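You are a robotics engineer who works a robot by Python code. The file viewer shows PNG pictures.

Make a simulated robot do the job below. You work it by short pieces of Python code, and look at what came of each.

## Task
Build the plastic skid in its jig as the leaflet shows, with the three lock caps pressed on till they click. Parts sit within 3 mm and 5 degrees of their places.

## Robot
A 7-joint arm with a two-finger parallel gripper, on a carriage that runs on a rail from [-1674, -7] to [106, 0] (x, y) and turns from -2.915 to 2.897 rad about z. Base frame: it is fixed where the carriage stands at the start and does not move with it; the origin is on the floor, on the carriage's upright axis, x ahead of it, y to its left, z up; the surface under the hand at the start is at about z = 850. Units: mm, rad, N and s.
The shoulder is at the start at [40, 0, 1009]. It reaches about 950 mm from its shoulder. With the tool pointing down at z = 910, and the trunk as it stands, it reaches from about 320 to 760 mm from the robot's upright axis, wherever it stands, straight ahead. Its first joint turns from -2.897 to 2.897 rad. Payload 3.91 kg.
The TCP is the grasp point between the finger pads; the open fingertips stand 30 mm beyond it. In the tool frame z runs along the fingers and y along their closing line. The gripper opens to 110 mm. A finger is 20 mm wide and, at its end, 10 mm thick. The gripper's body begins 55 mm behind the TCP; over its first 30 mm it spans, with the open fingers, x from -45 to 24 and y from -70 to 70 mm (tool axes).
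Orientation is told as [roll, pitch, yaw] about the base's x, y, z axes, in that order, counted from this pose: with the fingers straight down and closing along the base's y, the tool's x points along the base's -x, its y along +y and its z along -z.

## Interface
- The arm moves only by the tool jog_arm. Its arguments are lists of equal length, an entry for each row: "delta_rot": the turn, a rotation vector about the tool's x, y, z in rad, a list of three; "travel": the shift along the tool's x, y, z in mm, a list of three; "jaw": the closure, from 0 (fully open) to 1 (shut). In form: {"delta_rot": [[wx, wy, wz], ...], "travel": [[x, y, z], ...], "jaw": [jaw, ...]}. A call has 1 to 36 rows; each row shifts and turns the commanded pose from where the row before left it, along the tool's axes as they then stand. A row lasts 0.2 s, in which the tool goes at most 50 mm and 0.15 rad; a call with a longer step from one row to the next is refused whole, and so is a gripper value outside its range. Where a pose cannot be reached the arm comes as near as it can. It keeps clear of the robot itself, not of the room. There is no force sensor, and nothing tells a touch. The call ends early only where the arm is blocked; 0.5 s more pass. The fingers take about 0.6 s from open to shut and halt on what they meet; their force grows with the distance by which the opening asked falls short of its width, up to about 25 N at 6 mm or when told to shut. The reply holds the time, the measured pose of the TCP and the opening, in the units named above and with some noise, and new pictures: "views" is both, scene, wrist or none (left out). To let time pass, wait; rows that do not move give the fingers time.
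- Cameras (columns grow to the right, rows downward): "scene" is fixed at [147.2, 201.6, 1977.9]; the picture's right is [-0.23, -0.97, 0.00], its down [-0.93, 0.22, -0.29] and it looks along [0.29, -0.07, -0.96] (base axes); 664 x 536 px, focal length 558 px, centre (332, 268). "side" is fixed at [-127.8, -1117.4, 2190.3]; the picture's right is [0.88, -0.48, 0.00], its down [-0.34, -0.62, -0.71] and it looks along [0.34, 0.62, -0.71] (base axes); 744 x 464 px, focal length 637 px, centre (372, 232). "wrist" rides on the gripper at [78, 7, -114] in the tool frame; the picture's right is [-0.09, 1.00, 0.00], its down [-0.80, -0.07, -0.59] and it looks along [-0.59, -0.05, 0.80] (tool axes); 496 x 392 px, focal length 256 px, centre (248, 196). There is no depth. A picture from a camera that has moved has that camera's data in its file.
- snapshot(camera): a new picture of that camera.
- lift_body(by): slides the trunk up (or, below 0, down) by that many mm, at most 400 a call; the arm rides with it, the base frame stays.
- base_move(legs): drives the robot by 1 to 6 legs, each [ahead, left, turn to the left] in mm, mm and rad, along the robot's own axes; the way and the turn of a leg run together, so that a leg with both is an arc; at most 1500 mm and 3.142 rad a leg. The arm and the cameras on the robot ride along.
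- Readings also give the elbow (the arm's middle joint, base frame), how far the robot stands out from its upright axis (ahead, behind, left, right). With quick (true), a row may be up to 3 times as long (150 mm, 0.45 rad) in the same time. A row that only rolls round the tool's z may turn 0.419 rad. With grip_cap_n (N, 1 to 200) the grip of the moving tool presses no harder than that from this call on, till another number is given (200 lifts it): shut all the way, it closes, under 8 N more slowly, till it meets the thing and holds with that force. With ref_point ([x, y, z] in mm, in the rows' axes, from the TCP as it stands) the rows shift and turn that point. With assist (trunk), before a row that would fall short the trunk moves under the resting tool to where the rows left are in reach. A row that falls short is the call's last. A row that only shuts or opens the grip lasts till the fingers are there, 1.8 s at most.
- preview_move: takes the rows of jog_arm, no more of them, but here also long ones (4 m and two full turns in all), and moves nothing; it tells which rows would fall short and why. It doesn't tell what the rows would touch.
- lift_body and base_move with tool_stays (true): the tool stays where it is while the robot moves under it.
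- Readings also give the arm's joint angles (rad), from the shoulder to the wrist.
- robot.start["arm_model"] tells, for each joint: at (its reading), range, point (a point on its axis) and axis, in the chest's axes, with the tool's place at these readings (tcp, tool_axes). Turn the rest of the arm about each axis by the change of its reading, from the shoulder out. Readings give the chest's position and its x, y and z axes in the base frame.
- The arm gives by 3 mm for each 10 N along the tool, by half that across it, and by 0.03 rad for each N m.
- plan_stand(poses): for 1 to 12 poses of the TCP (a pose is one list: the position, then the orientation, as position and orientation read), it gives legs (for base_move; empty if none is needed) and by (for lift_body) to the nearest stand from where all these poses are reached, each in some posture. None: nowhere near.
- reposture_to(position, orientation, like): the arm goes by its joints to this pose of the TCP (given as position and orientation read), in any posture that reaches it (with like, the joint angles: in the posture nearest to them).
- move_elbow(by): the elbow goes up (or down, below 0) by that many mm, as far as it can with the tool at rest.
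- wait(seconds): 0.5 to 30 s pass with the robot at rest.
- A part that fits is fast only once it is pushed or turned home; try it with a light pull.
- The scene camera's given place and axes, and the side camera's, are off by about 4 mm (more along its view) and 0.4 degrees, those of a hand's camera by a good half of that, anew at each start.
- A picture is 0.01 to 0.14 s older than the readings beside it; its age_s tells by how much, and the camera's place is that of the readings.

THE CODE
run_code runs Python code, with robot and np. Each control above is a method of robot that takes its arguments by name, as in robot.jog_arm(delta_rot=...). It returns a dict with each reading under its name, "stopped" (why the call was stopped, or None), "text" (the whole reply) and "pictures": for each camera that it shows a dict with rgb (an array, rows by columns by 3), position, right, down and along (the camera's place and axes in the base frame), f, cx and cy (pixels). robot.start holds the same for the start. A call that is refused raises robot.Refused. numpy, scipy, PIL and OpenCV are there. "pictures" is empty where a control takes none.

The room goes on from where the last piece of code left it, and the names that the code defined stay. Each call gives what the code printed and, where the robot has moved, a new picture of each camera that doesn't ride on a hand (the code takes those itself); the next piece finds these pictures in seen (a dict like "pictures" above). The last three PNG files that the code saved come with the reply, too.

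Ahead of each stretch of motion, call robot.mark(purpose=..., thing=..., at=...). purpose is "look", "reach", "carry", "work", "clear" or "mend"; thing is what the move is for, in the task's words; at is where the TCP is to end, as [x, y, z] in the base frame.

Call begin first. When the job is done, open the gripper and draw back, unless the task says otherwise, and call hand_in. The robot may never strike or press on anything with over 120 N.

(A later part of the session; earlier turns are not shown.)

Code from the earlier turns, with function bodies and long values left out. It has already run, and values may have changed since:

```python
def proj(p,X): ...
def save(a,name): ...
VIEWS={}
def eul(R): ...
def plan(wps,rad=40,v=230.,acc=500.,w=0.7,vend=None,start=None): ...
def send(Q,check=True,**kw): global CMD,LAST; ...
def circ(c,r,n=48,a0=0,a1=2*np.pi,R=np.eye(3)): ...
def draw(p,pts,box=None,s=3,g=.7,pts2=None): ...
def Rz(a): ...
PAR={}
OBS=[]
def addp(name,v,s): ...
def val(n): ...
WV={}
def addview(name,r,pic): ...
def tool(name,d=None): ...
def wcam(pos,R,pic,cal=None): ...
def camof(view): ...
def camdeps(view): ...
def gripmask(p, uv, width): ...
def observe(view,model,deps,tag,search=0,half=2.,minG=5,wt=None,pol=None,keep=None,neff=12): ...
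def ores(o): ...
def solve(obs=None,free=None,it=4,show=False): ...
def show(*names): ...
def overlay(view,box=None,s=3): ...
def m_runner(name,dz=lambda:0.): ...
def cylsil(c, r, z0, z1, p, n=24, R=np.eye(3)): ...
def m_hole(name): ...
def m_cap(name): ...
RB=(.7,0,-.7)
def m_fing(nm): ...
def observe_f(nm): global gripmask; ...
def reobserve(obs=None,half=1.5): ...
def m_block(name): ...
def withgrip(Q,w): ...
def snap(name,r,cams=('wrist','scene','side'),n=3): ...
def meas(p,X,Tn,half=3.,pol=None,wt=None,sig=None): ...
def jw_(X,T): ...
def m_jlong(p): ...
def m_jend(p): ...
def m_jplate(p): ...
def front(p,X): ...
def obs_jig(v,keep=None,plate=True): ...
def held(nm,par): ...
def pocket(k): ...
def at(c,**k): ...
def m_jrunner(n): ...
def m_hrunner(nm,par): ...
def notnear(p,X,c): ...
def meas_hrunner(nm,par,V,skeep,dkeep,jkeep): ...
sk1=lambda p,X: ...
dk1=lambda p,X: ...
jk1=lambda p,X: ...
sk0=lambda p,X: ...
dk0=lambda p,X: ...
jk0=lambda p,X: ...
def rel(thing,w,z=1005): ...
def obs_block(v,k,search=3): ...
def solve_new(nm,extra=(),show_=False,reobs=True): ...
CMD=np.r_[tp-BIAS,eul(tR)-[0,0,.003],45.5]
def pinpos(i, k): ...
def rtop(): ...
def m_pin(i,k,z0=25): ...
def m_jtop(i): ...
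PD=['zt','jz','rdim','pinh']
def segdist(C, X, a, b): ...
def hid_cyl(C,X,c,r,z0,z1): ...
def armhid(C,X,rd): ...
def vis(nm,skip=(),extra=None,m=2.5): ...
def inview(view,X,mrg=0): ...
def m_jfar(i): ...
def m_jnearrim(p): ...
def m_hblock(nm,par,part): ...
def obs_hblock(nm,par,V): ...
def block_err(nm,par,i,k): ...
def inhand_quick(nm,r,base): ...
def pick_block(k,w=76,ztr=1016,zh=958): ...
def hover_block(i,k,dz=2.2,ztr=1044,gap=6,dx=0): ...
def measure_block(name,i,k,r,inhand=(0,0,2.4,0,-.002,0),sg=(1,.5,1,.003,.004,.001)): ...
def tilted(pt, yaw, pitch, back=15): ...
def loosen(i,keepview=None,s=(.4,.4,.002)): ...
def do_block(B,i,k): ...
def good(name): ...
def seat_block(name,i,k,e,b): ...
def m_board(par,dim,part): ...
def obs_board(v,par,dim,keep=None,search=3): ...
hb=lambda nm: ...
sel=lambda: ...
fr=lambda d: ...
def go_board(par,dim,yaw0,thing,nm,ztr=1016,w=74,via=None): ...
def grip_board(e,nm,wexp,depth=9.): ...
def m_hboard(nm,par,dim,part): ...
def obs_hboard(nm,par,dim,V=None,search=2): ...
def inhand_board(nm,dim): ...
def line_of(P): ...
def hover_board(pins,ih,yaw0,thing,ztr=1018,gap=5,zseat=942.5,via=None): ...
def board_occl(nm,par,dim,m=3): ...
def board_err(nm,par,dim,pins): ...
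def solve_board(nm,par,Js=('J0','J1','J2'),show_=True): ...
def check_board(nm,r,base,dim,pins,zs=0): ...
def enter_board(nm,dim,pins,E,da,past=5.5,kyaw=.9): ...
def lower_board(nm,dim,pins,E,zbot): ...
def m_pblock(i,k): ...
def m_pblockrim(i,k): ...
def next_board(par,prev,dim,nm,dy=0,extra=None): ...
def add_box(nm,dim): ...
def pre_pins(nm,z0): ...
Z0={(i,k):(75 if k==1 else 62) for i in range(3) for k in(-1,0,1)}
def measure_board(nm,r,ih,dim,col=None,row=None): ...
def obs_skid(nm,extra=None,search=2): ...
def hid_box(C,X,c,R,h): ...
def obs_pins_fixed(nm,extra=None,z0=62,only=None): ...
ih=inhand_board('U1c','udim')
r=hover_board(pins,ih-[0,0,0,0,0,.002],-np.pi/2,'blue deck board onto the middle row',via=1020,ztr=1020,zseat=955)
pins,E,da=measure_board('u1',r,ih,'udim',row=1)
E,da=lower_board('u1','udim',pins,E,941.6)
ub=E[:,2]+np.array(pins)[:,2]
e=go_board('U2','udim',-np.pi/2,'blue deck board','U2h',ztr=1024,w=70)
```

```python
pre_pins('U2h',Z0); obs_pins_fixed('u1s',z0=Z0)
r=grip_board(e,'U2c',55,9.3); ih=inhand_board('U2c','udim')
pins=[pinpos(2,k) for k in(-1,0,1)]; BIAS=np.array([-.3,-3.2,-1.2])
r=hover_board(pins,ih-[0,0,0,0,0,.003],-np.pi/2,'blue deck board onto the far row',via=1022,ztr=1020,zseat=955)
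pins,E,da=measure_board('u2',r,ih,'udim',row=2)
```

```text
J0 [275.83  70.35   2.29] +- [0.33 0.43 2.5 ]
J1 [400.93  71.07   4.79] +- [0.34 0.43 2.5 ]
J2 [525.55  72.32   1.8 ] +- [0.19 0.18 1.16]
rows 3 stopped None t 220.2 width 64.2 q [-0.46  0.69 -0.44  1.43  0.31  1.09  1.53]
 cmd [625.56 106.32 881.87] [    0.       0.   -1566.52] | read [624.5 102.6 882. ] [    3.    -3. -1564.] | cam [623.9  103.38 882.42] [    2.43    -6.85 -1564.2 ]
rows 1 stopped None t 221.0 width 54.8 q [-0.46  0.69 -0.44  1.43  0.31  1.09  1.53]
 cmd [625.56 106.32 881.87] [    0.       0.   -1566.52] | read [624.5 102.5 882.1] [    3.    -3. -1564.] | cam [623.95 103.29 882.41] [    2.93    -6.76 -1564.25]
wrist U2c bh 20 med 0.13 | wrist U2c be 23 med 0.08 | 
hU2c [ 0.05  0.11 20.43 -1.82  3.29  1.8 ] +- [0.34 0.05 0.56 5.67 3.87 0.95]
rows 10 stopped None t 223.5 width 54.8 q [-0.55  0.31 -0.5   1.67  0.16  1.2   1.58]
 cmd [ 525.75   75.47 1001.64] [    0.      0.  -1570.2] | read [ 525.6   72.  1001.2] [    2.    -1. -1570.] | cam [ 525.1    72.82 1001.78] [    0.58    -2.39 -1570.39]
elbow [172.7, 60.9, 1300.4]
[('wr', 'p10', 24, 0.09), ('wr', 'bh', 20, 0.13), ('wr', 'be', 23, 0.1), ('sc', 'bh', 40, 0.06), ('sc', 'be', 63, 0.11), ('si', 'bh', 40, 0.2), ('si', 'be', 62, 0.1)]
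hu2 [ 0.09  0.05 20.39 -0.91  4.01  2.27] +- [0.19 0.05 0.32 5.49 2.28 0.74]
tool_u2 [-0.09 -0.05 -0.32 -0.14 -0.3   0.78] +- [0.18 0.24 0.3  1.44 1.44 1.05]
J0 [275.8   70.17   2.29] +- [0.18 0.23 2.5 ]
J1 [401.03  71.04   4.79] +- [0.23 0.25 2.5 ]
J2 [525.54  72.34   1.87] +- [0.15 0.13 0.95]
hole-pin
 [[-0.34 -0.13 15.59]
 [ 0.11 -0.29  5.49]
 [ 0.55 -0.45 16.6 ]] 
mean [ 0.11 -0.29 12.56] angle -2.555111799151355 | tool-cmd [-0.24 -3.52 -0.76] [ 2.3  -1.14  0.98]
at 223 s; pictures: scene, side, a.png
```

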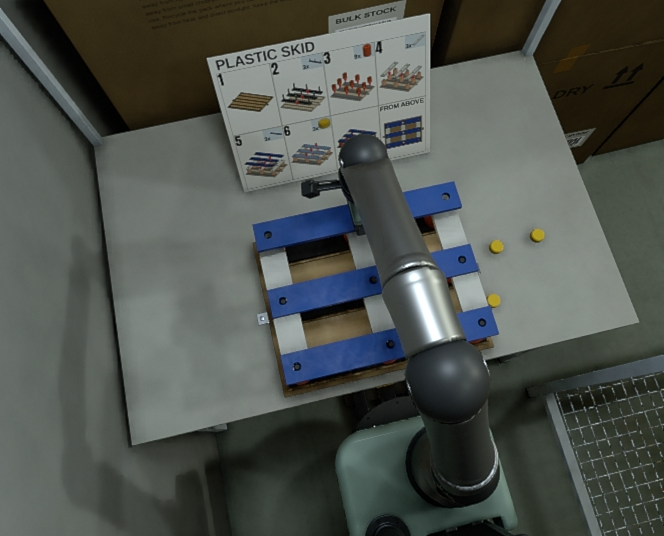

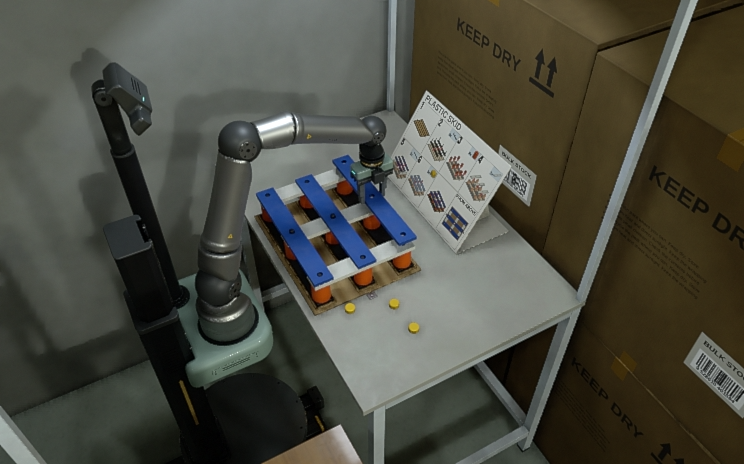

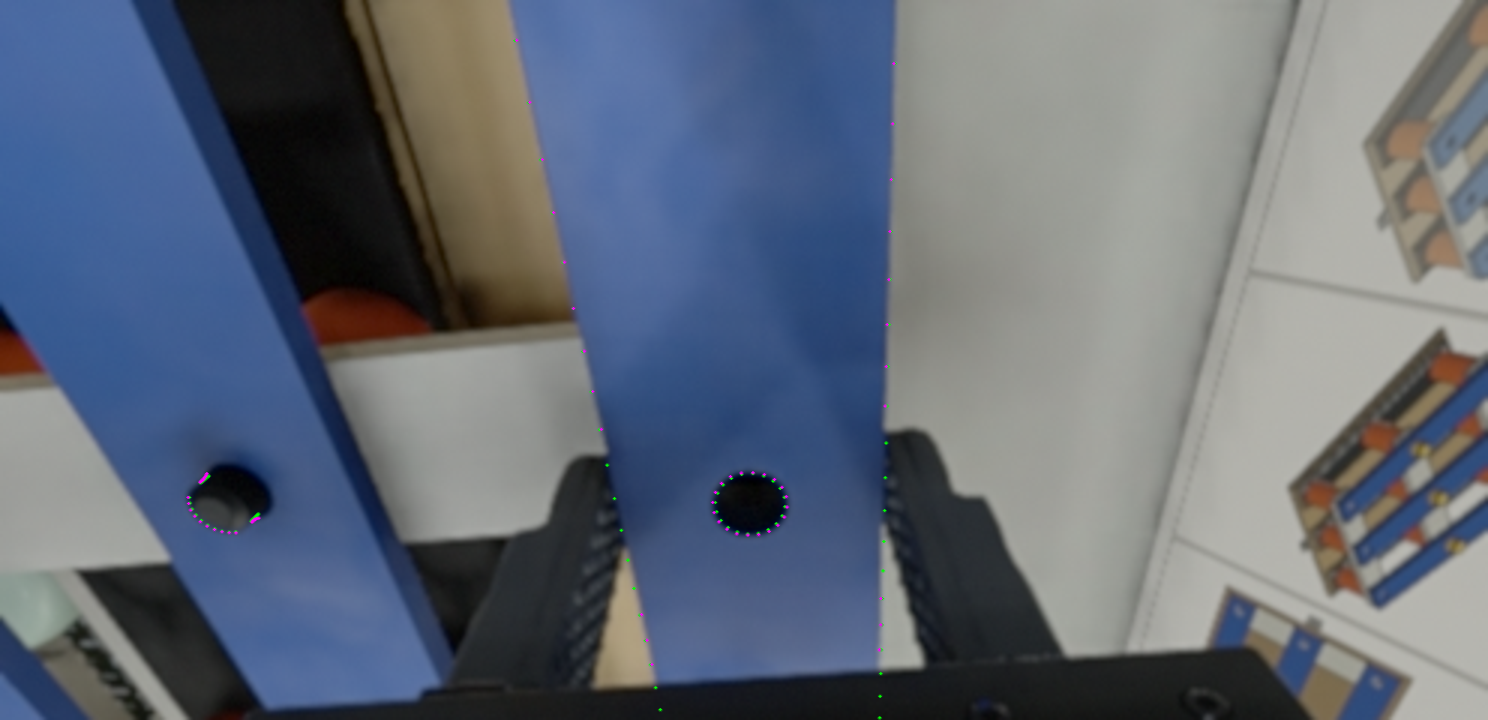

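```python
E[:,0]+=.3
E,da=enter_board('u2','udim',pins,E,da,past=3.,kyaw=.3)
assert E[:,2].max()<-2.
E,da=lower_board('u2','udim',pins,E,941.6)
ub=E[:,2]+np.array(pins)[:,2]; print('board underside',ub)
save(draw(VIEWS['u2s']['side'],None,(235,135,445,330),6),'c.png')
ims=[]
for nm,k in(('W1h','C2'),('W0c','C2'),('b2-1s','C1'),('B1g','C2'),('B1c','C2'),('B1c','C1')):
    p=camof(('wrist',nm)); X=m_cap(k)(p)[0]; u=proj(p,X); c=u.mean(0).astype(int); c=np.maximum(c,40)
    ims.append(draw(p,u,(c[0]-40,c[1]-40,c[0]+40,c[1]+40),7))
save(np.vstack([np.hstack(ims[:3]),np.hstack(ims[3:])]),'a.png'); show('C0','C1','C2','cdim')
```

```text
rows 8 stopped None t 225.4 width 54.8 q [-0.55  0.33 -0.5   1.7   0.17  1.15  1.57]
 cmd [525.34  75.76 982.04] [    0.       0.   -1569.43] | read [525.7  72.  982.9] [    2.    -1. -1570.] | cam [525.3   72.78 982.14] [    2.26    -4.51 -1570.25]
hu2a [-0.13  0.04 20.57  1.02  3.49  2.52] +- [0.21 0.06 0.36 8.2  2.55 0.81]
tool_u2a [ 0.07  0.4  -1.8   0.1  -0.52  0.81] +- [0.19 0.2  0.27 1.88 1.89 1.12]
hole-pin
 [[ -0.15   0.11  -4.32]
 [  0.34  -0.05 -14.47]
 [  0.83  -0.22  -3.42]] 
mean [ 0.34 -0.05 -7.41] angle -2.782022741810053 | tool-cmd [ 0.43 -3.36 -0.94] [ 2.52 -0.9   0.24]
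rows 2 stopped None t 226.0 width 54.8 q [-0.55  0.34 -0.5   1.71  0.17  1.13  1.57]
 cmd [525.34  75.76 975.11] [    0.       0.   -1569.43] | read [525.6  71.4 975.1] [    2.    -3. -1570.] | cam [525.03  71.99 977.03] [    2.92    -4.45 -1570.9 ]
hu2s [ 0.23  0.08 20.53  6.26  3.3   2.5 ] +- [0.18 0.05 0.3  7.79 2.55 0.8 ]
tool_u2s [ 0.19  1.06 -0.69  0.13  1.31  1.41] +- [0.1  0.16 0.23 1.86 1.65 1.05]
hole-pin
 [[ -0.1    0.45 -10.59]
 [  0.28   0.29 -21.12]
 [  0.66   0.13 -10.44]] 
mean [  0.28   0.29 -14.05] angle -2.1766674689045473 | tool-cmd [ 0.44 -3.3  -0.7 ] [ 0.69 -2.87  0.84]
board underside [941.81 941.88 941.96]
C0 [ 328.17 -169.91] +- [0.38 0.39]
C1 [ 437.78 -212.28] +- [0.31 0.28]
C2 [ 442.5  -304.62] +- [0.34 0.3 ]
cdim [13.28 10.3 ] +- [0.09 0.41]
at 226 s; pictures: scene, side, c.png, a.png
```

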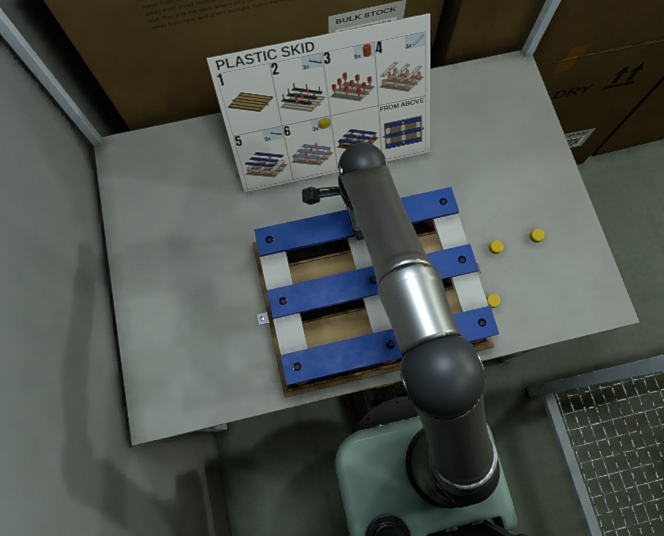

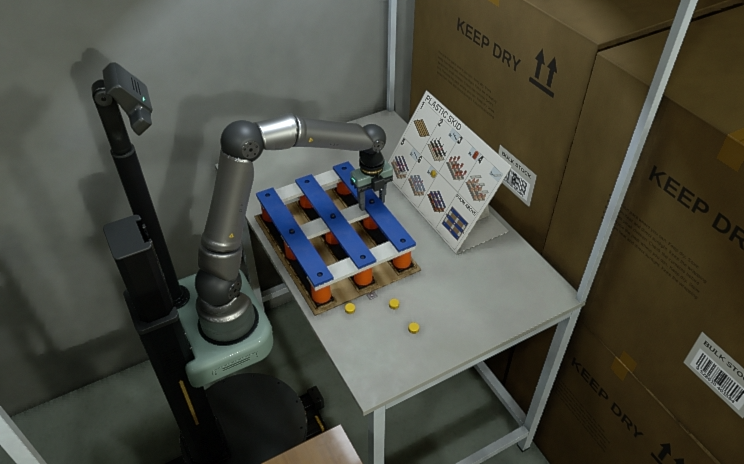

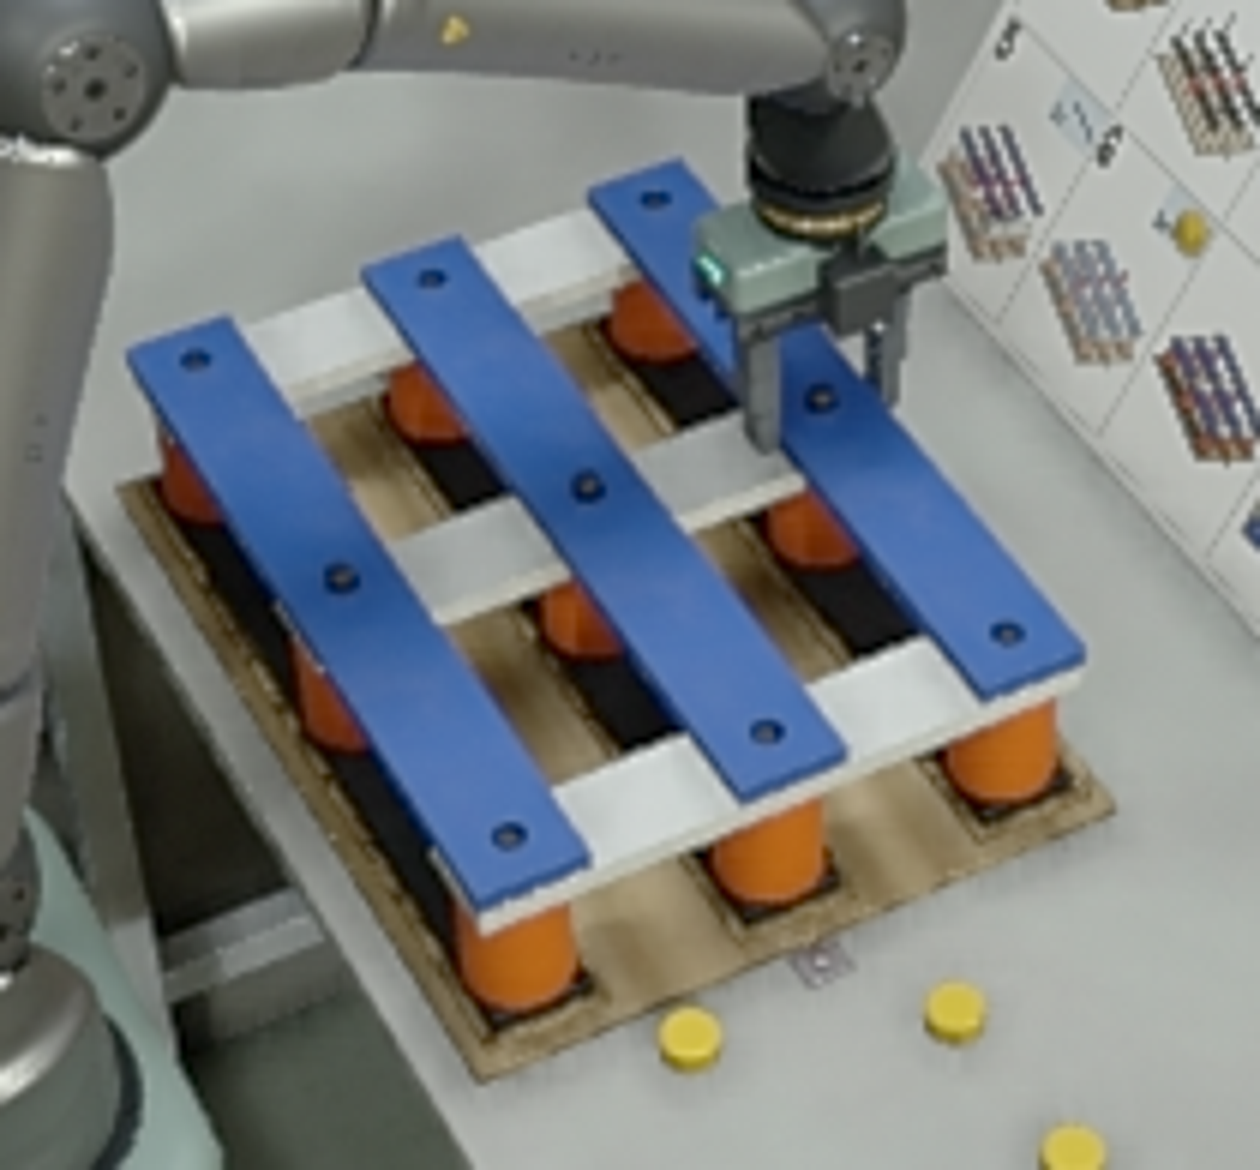

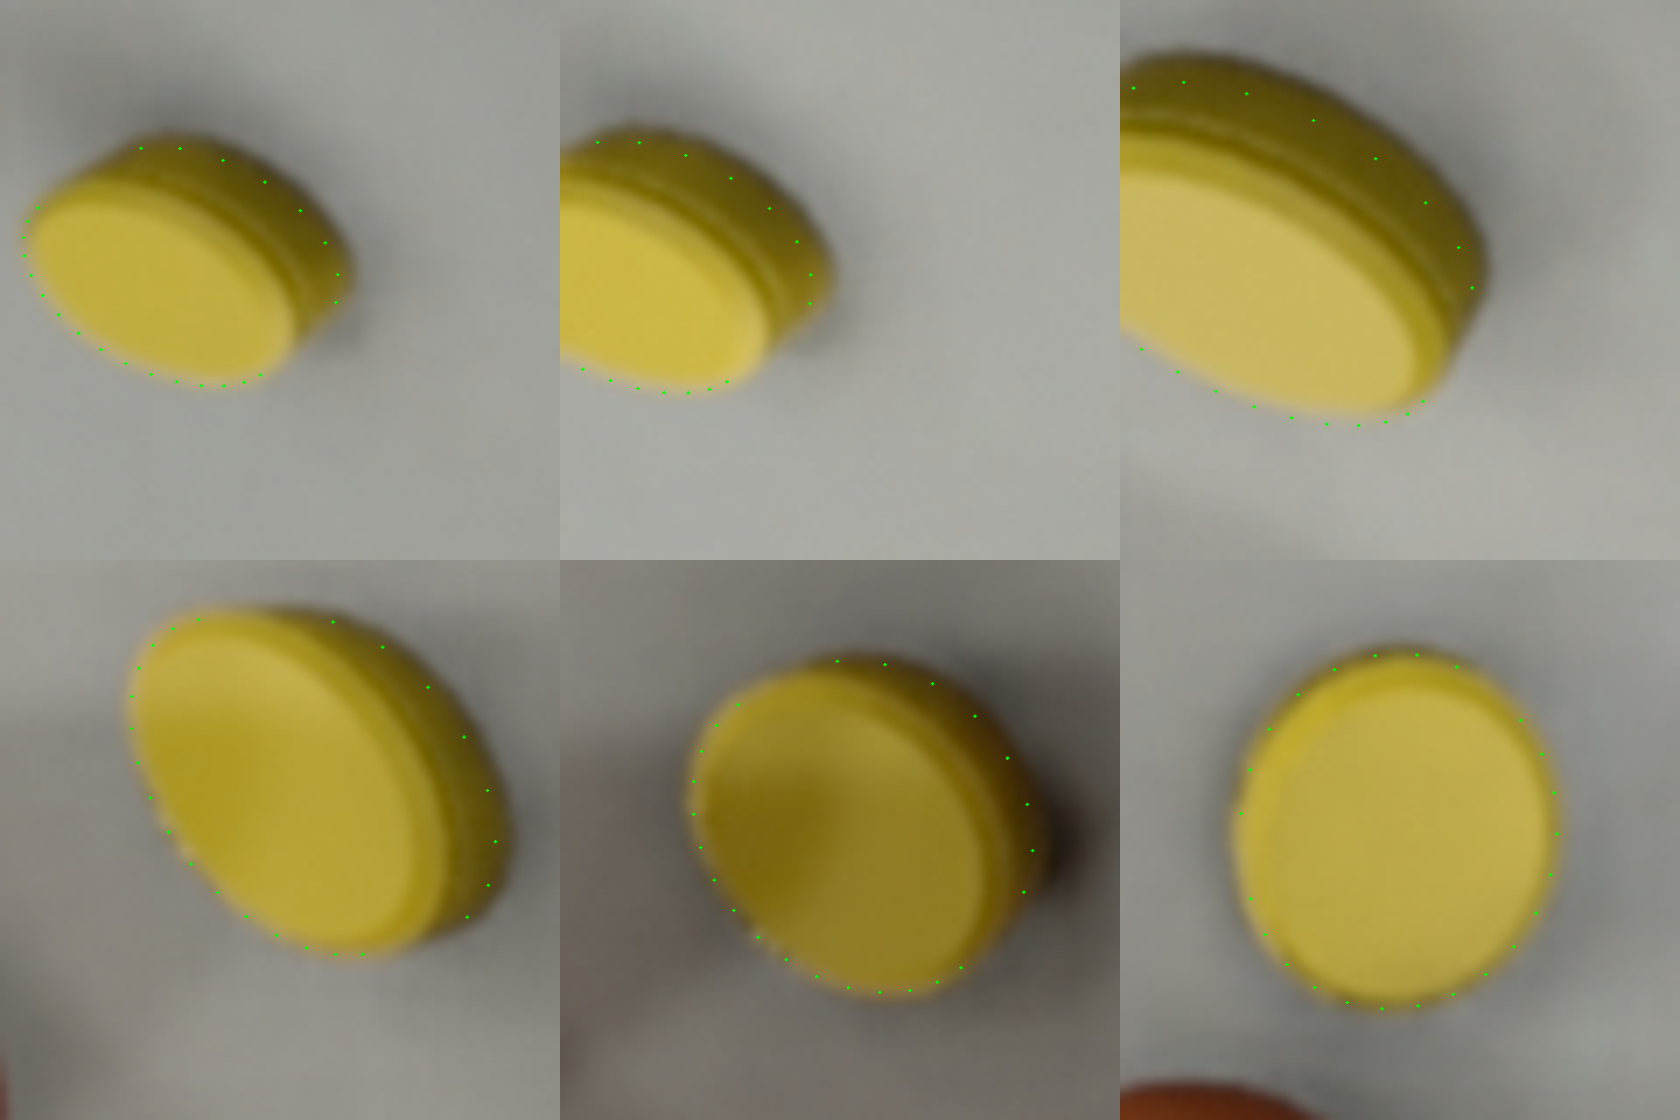

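```python
add_box('u2s','udim'); Z0[(2,-1)]=Z0[(2,1)]=200; Z0[(2,0)]=86.5
ZT=848.7
addp('kdim',[14,12,13.8,13.4,12.3],[.4,.6,.8,.5,1.])   # foot radius, top radius, height, shoulder radius, shoulder height
def capcurves(o,R,p,part):
    r0,rt,h,rs,hs=val('kdim'); cam=(np.array(p['position'])-o)@R; a=np.arctan2(cam[1],cam[0])
    if part=='foot': return circ(o,r0,14,a-1.15,a+1.15,R)
    if part=='far': return circ(o+R[:,2]*hs,rs,20,a+1.75,a+2*np.pi-1.75,R)
    if part=='top': return circ(o+R[:,2]*h,rt,14,a-1.2,a+1.2,R)
def m_cap2(k,part): return lambda p:capcurves(np.r_[val(k),ZT],np.eye(3),p,part)
def obs_cap(v,k,search=2,keep=None):
    for part in('foot','far','top'):
        if part=='top' and v[0]!='wrist': continue
        observe(v,m_cap2(k,part),[k,'kdim'],k+part,search=search if part=='far' else 0,half=2.5 if part!='top' else 1.8,minG=3 if part=='top' else 6,neff=4,keep=keep,wt=RB if part=='far' else None)
OBS[:]=[o for o in OBS if 'cdim' not in o['deps']]
for nm,ks in(('B1h',['C1','C2']),('B1c',['C1','C2']),('B1g',['C2']),('b1-1',['C0','C1','C2']),('w-1',['C1','C2']),('W1h',['C2']),('W0h',['C2']),('low',['C1','C2'])):
    for k in ks: obs_cap(('wrist',nm),k)
for k in('C0','C1','C2'):
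    for v in(('scene',VIEWS['W2h']['scene']),('side',VIEWS['u2s']['side'])): obs_cap(v,k,0)
sel=lambda:[o for o in OBS if 'kdim' in o['deps']]; fr=lambda d:d in('kdim','C0','C1','C2') or d.startswith('bias')
solve(sel(),fr); reobserve(sel(),1.5); solve(sel(),fr); show('kdim','C0','C1','C2')
def go_cap(k,w=48,ztr=1018):
    x,y=val(k)-BIAS[:2]; yw=-np.pi/2; zt=ZT+val('kdim')[2]
    robot.mark(purpose='reach',thing='yellow lock cap',at=[x,y,ZT+34])
    r=send(plan([at(CMD,z=ztr,w=w if CMD[6]<w else CMD[6]),[x,y,ztr-4,0,0,yw,w],[x,y,zt+46,0,0,yw,w]],rad=[18,36])); assert not r['stopped']
    nm=k+'h'; V=snap(nm,r); PAR['tool_'+nm]['s']=np.array([1,1,.8,.0013,.0013,.0013]); print('elbow',r['elbow'])
    for kk in CAPS_LEFT:
        if inview(('wrist',nm),np.r_[val(kk),ZT+7]): obs_cap(('wrist',nm),kk,4)
    solve_new(nm,show_=True); tp,tR=tool(nm); e=tp-np.r_[val(k),ZT]; print('hand minus cap foot',e,'tool-cmd',tp-CMD[:3],(eul(tR)-CMD[3:6])*1000)
    save(overlay(('wrist',nm),(0,0,496,240),3),'a.png'); return e
CAPS_LEFT=['C0','C1','C2']
rel('blue deck board',70,1018); CMD[3:5]=[.002,-.003]; BIAS=np.array([-.3,-3.5,-.8])
e=go_cap('C1')
```

```text
kdim [13.66 11.89 13.37 13.5  11.88] +- [0.07 0.09 0.19 0.09 0.17]
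C0 [ 327.85 -169.65] +- [0.1  0.16]
C1 [ 437.75 -211.96] +- [0.07 0.06]
C2 [ 442.52 -304.68] +- [0.04 0.06]
rows 1 stopped None t 226.6 width 69.8 q [-0.55  0.34 -0.49  1.72  0.17  1.13  1.57]
 cmd [525.34  75.76 975.11] [    0.       0.   -1569.43] | read [525.1  73.3 974.4] [    2.    -3. -1570.] | cam [523.9   73.28 974.97] [    1.85    -3.6  -1569.7 ]
rows 13 stopped None t 229.6 width 48.1 q [-0.08  0.36 -0.68  1.95  0.28  0.94  0.83]
 cmd [ 438.05 -208.46  908.07] [    0.      0.  -1570.8] | read [ 437.3 -210.5  906.8] [   -2.     5. -1575.] | cam [ 436.68 -211.16  907.03] [   -1.25     3.63 -1574.42]
elbow [201.5, -11.1, 1295.1]
wrist C1h C0foot 14 med 0.19 | wrist C1h C0far 20 med 0.09 | wrist C1h C0top 14 med 0.09 | wrist C1h C1foot 14 med 0.08 | wrist C1h C1far 20 med 0.13 | wrist C1h C1top 14 med 0.06 | 
hand minus cap foot [ 0.3   0.65 57.21] tool-cmd [-0.   -2.85 -2.16] [-2.47  5.17 -2.54]
at 230 s; pictures: scene, side, a.png
```

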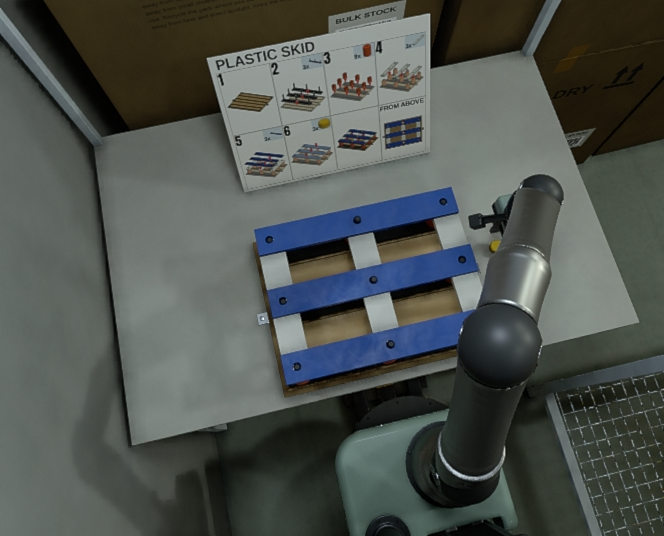

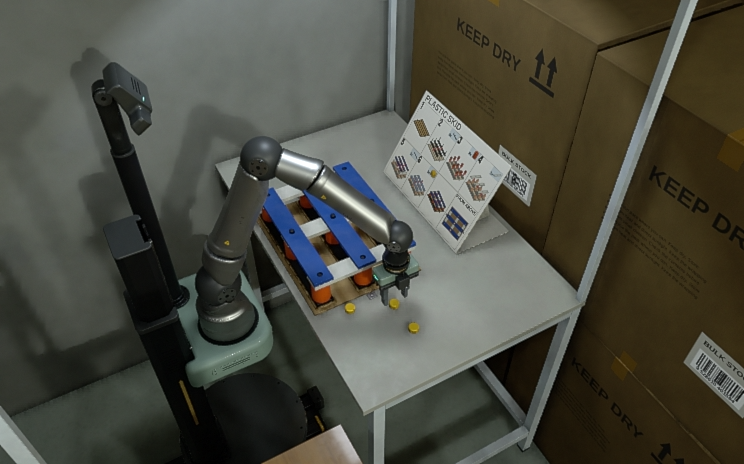

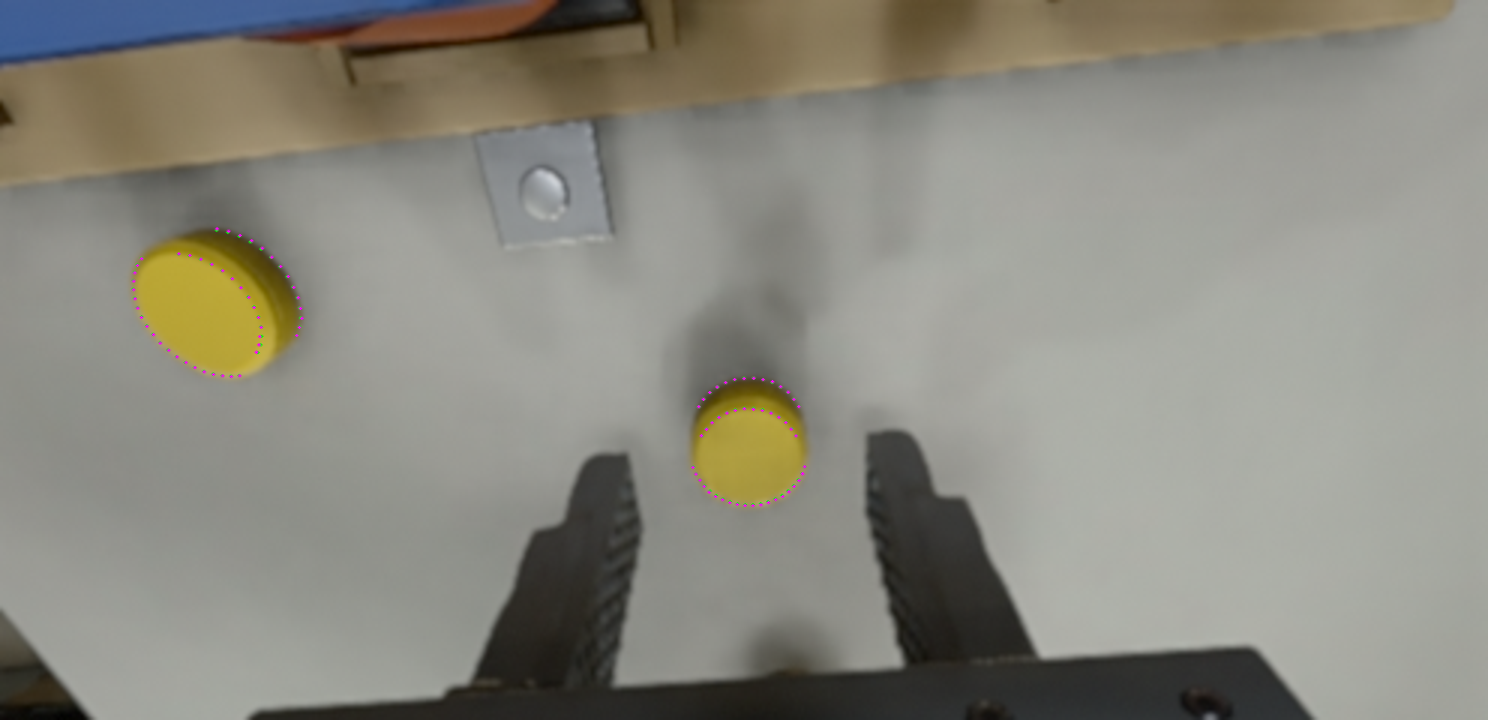

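```python
print(list(VIEWS)[-6:], val('kdim'), val('pinh'), val('rdim'), rtop(), Z0)
```

```text
['U2h', 'U2c', 'u2', 'u2a', 'u2s', 'C1h'] [13.66 11.89 13.37 13.5  11.88] [83.29 93.9   1.42] [400.34  49.88   9.31 175.01   6.52] 869.1040866515825 {(0, -1): 200, (0, 0): 86.5, (0, 1): 200, (1, -1): 200, (1, 0): 86.5, (1, 1): 200, (2, -1): 200, (2, 0): 86.5, (2, 1): 200}
at 230 s; pictures: none, as the robot has not moved
```

```python
V=VIEWS['C1h']
print(V.keys())
from PIL import Image
w_=WV['C1h']
print(w_.keys())
pw=camof(('wrist','C1h'))
Image.fromarray(np.clip(pw['rgb'],0,255).astype('uint8')).resize((992,784),Image.BICUBIC).save('/tmp/a.png')
Image.fromarray(np.clip(V['scene']['rgb'],0,255).astype('uint8')).resize((1328,1072),Image.BICUBIC).save('/tmp/b.png')
Image.fromarray(np.clip(V['side']['rgb'],0,255).astype('uint8')).resize((1488,928),Image.BICUBIC).save('/tmp/c.png')
```

```text
dict_keys(['wrist', 'scene', 'side'])
dict_keys(['pic', 'pos', 'R', 'cmd', 'r'])
at 230 s; pictures: a.png, b.png, c.png
```

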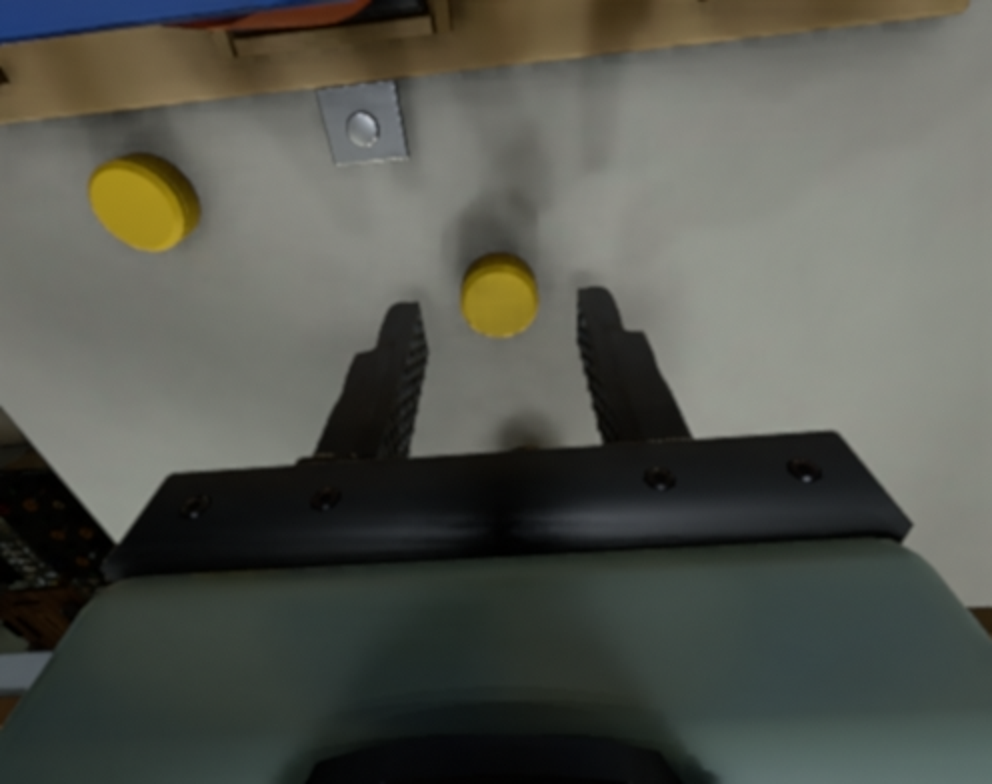

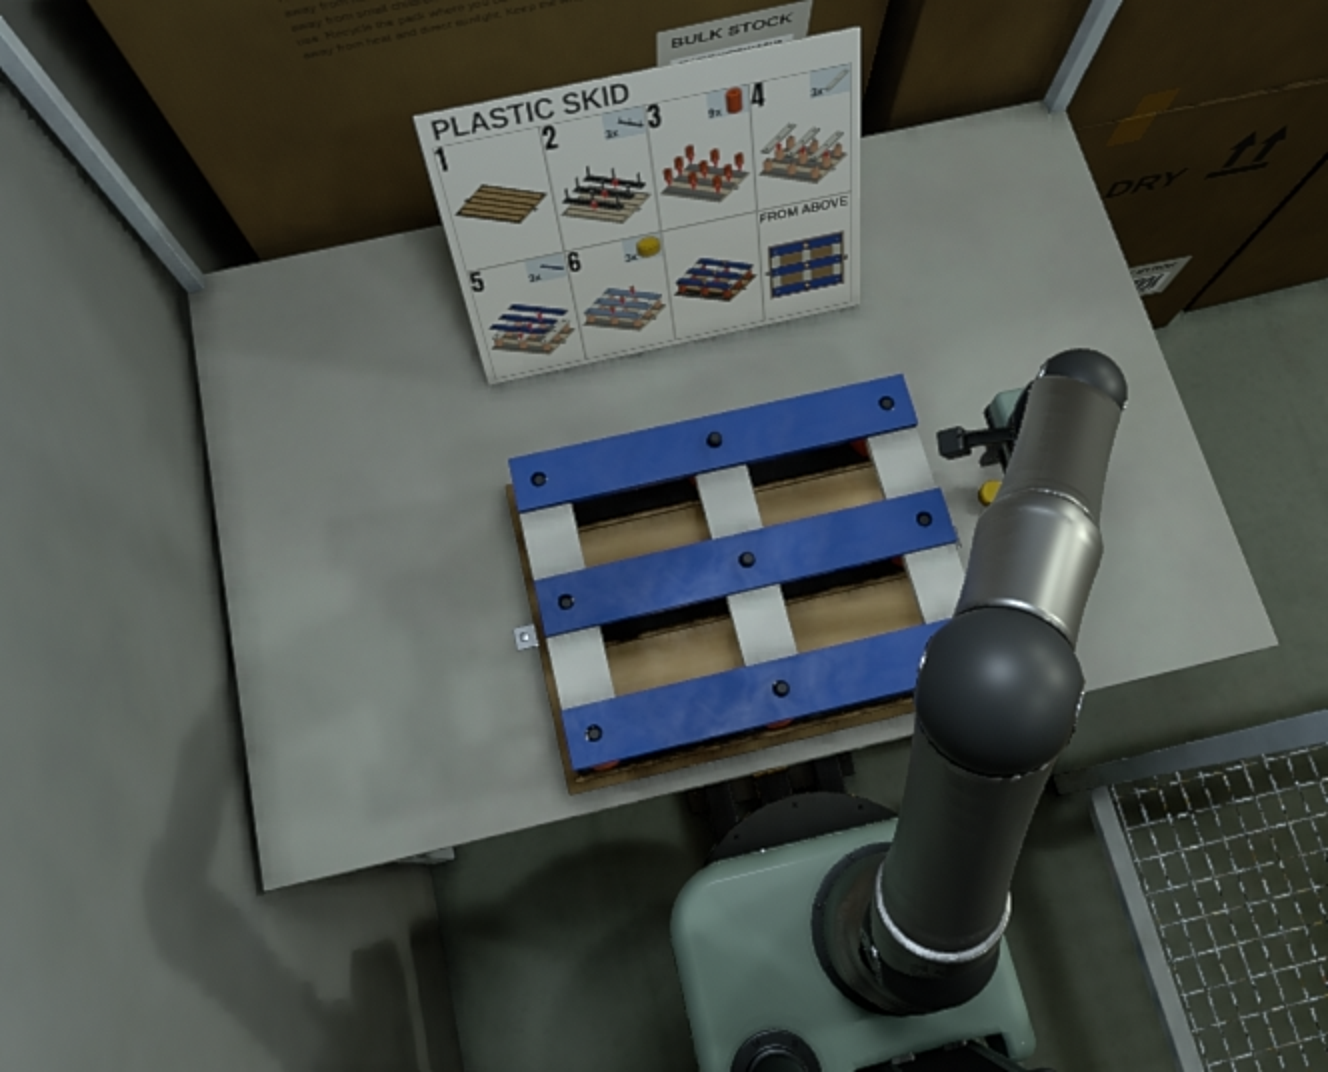

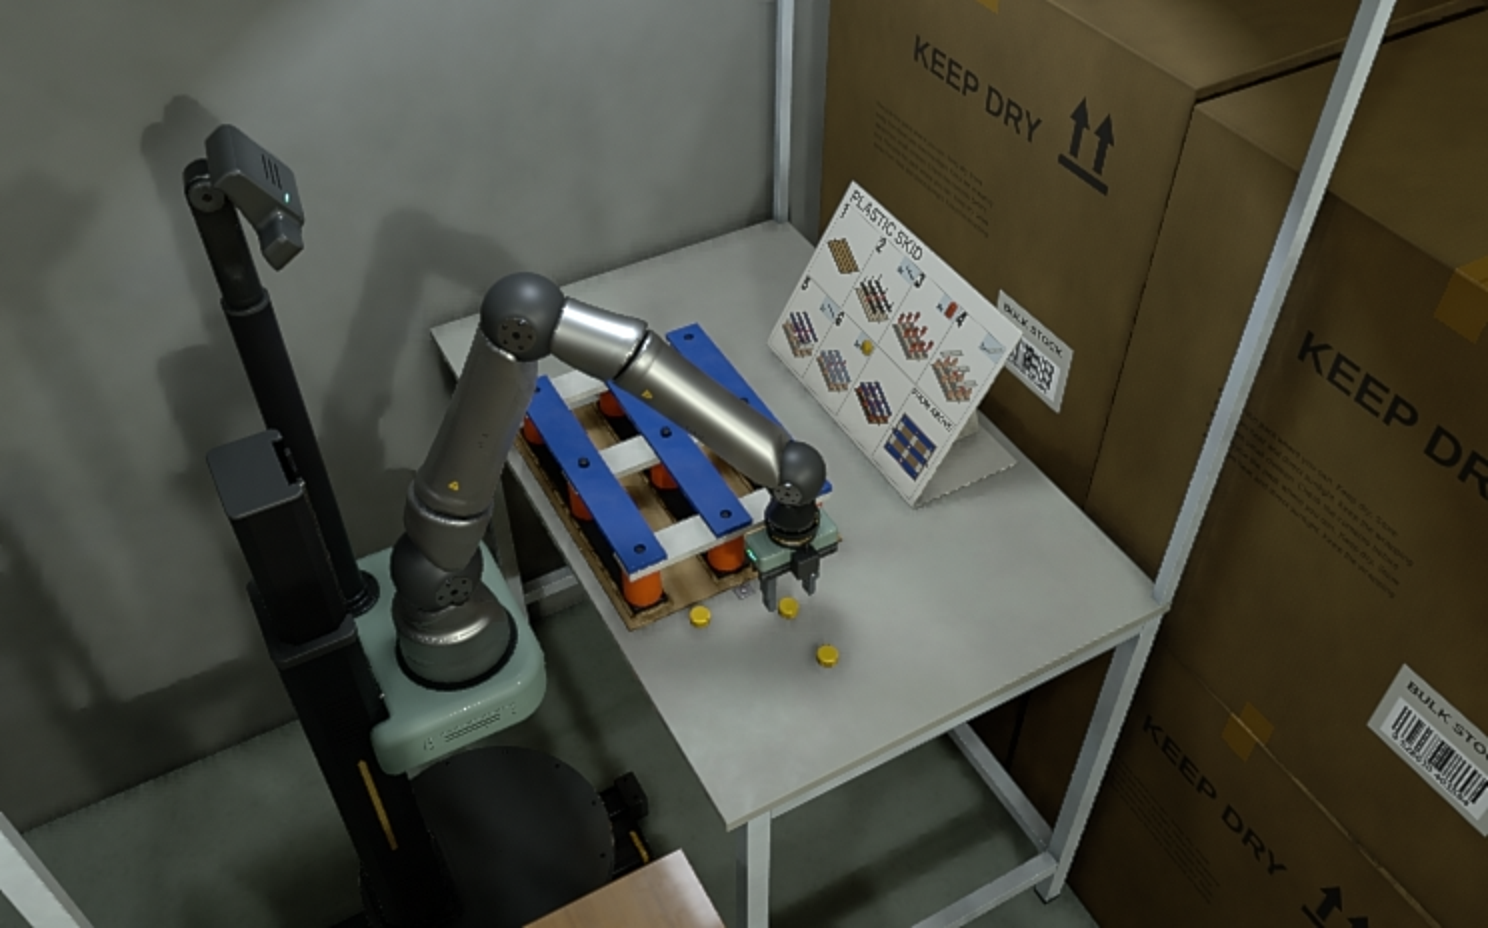

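```python
r=send(plan([at(CMD,dx=-.7,dy=-.65,dz=-23.0,w=42)],v=90,vend=(6,30)))
nm='C1d'; V=snap(nm,r); PAR['tool_'+nm]['s']=np.array([1,1,.8,.0013,.0013,.0013])
for kk in CAPS_LEFT:
    if inview(('wrist',nm),np.r_[val(kk),ZT+7]): obs_cap(('wrist',nm),kk,3)
solve_new(nm,show_=True); tp,tR=tool(nm); e=tp-np.r_[val('C1'),ZT]; print('hand minus cap foot',e,'tool-cmd',tp-CMD[:3],(eul(tR)-CMD[3:6])*1000)
save(overlay(('wrist',nm),(0,0,496,240),3),'a.png')
```

```text
rows 3 stopped None t 230.7 width 43.2 q [-0.06  0.39 -0.66  1.97  0.31  0.88  0.8 ]
 cmd [ 437.35 -209.11  885.07] [    0.      0.  -1570.8] | read [ 436.2 -211.2  881.9] [    2.     5. -1573.] | cam [ 436.12 -211.17  884.12] [   -0.8      3.64 -1573.23]
wrist C1d C0foot 14 med 0.14 | wrist C1d C0far 20 med 0.08 | wrist C1d C0top 13 med 0.10 | wrist C1d C1foot 14 med 0.12 | wrist C1d C1far 20 med 0.21 | wrist C1d C1top 14 med 0.13 | 
hand minus cap foot [-0.46  0.38 34.2 ] tool-cmd [-0.06 -2.47 -2.17] [ 0.81  5.5  -0.5 ]
at 231 s; pictures: scene, side, a.png
```

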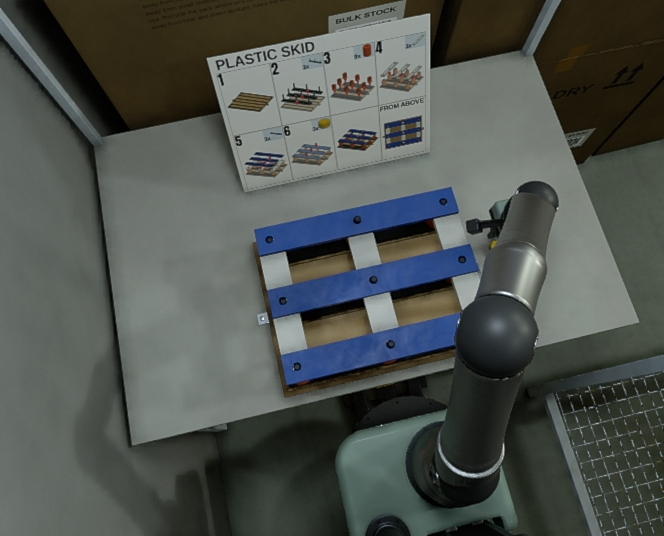

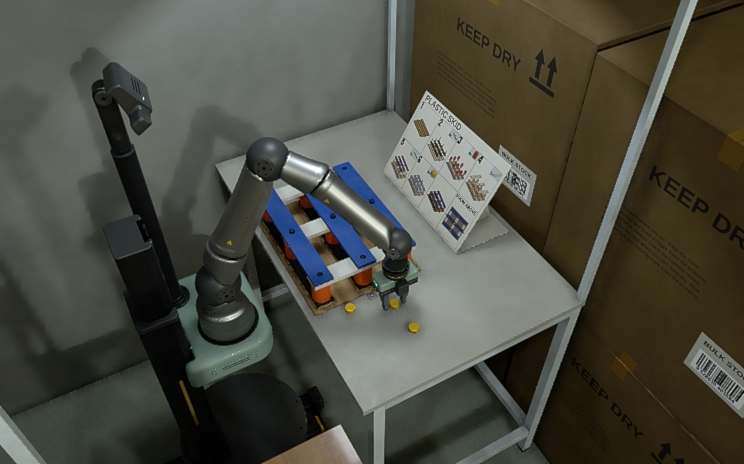

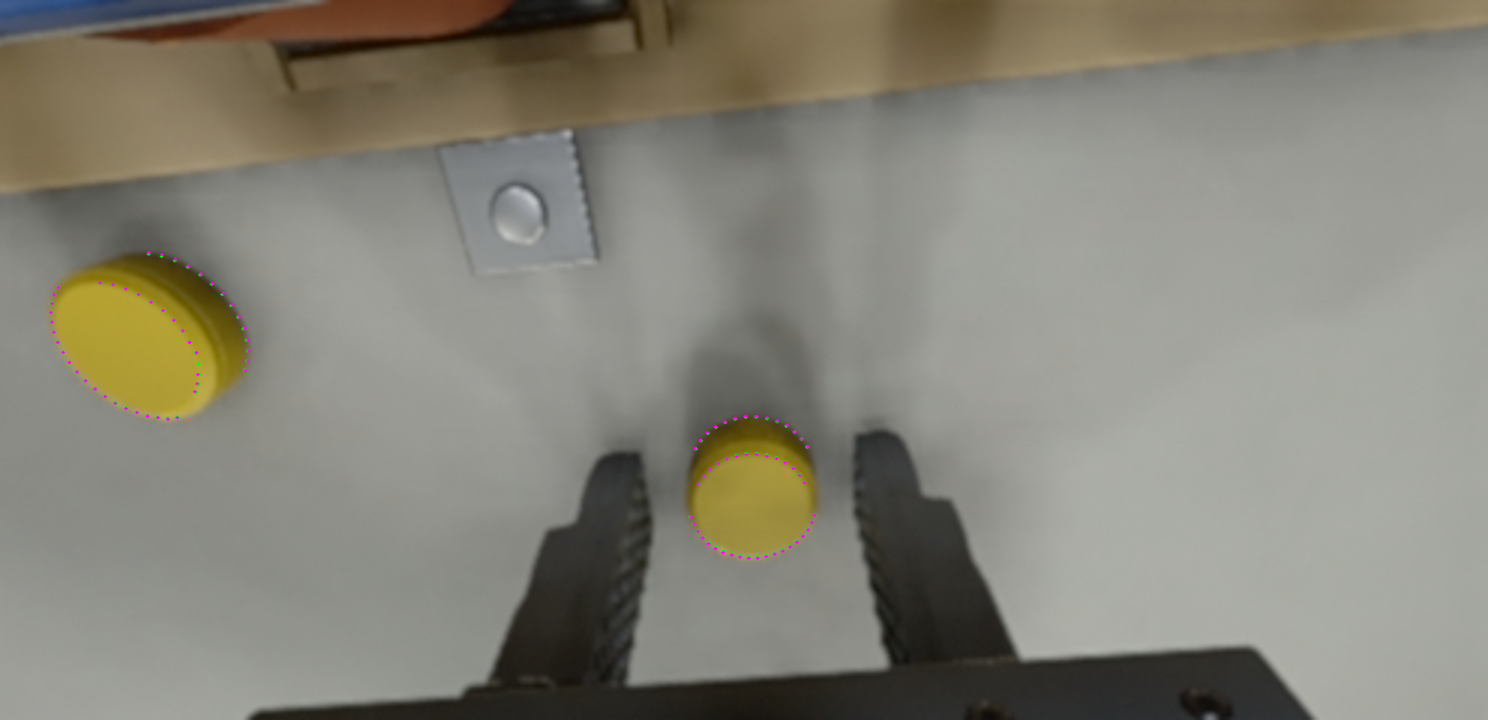

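```python
r=send([at(CMD,w=17)],check=False)
def m_hcap(nm,par,part):
    def f(p):
        o,R=held(nm,par); return capcurves(o,R,p,part)
    return f
def obs_hcap(nm,par,search=0,parts=('foot','far','top')):
    for part in parts:
        observe(('wrist',nm),m_hcap(nm,par,part),[par,'kdim'],'h'+part,search=search if part=='far' else 0,half=2.5 if part!='top' else 1.8,minG=3 if part=='top' else 6,neff=4,wt=RB if part in('far',) else None)
def cap_inhand(k,r):
    nm=k+'c'; V=snap(nm,r); PAR['tool_'+nm]['s']=np.array([1,1,.8,.0013,.0013,.0013]); par='h'+k
    CAPS_LEFT.remove(k)
    addp(par,[0,0,e[2],0,0,0],[2,2,.25,.006,.006,.001])
    for kk in CAPS_LEFT:
        if inview(('wrist',nm),np.r_[val(kk),ZT+7]): obs_cap(('wrist',nm),kk,3)
    obs_hcap(nm,par,2); solve_new(nm,extra=(par,),show_=True); show(par,'tool_'+nm)
    print('cap foot',held(nm,par)[0],'was',val(k),ZT)
    save(overlay(('wrist',nm),(170,100,330,220),8),'a.png')
cap_inhand('C1',r)
```

```text
rows 1 stopped None t 231.2 width 27.0 q [-0.06  0.39 -0.66  1.97  0.31  0.88  0.8 ]
 cmd [ 437.35 -209.11  885.07] [    0.      0.  -1570.8] | read [ 436.2 -211.2  881.9] [    2.     5. -1573.] | cam [ 436.12 -211.17  884.13] [   -0.8      3.6  -1573.23]
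wrist C1c C0foot 14 med 0.07 | wrist C1c C0far 20 med 0.08 | wrist C1c C0top 13 med 0.08 | wrist C1c hfoot 11 med 0.07 | wrist C1c hfar 13 med 0.11 | wrist C1c htop 12 med 0.06 | 
hC1 [-0.58 -0.04 34.09  0.97  0.02  0.  ] +- [0.19 0.11 0.24 5.59 5.67 1.  ]
tool_C1c [ 0.07 -0.81  0.32  0.06  0.23  0.14] +- [0.44 0.2  0.56 1.29 1.28 1.29]
cap foot [ 436.3  -212.42  848.12] was [ 437.75 -211.96] 848.7
at 231 s; pictures: scene, side, a.png
```

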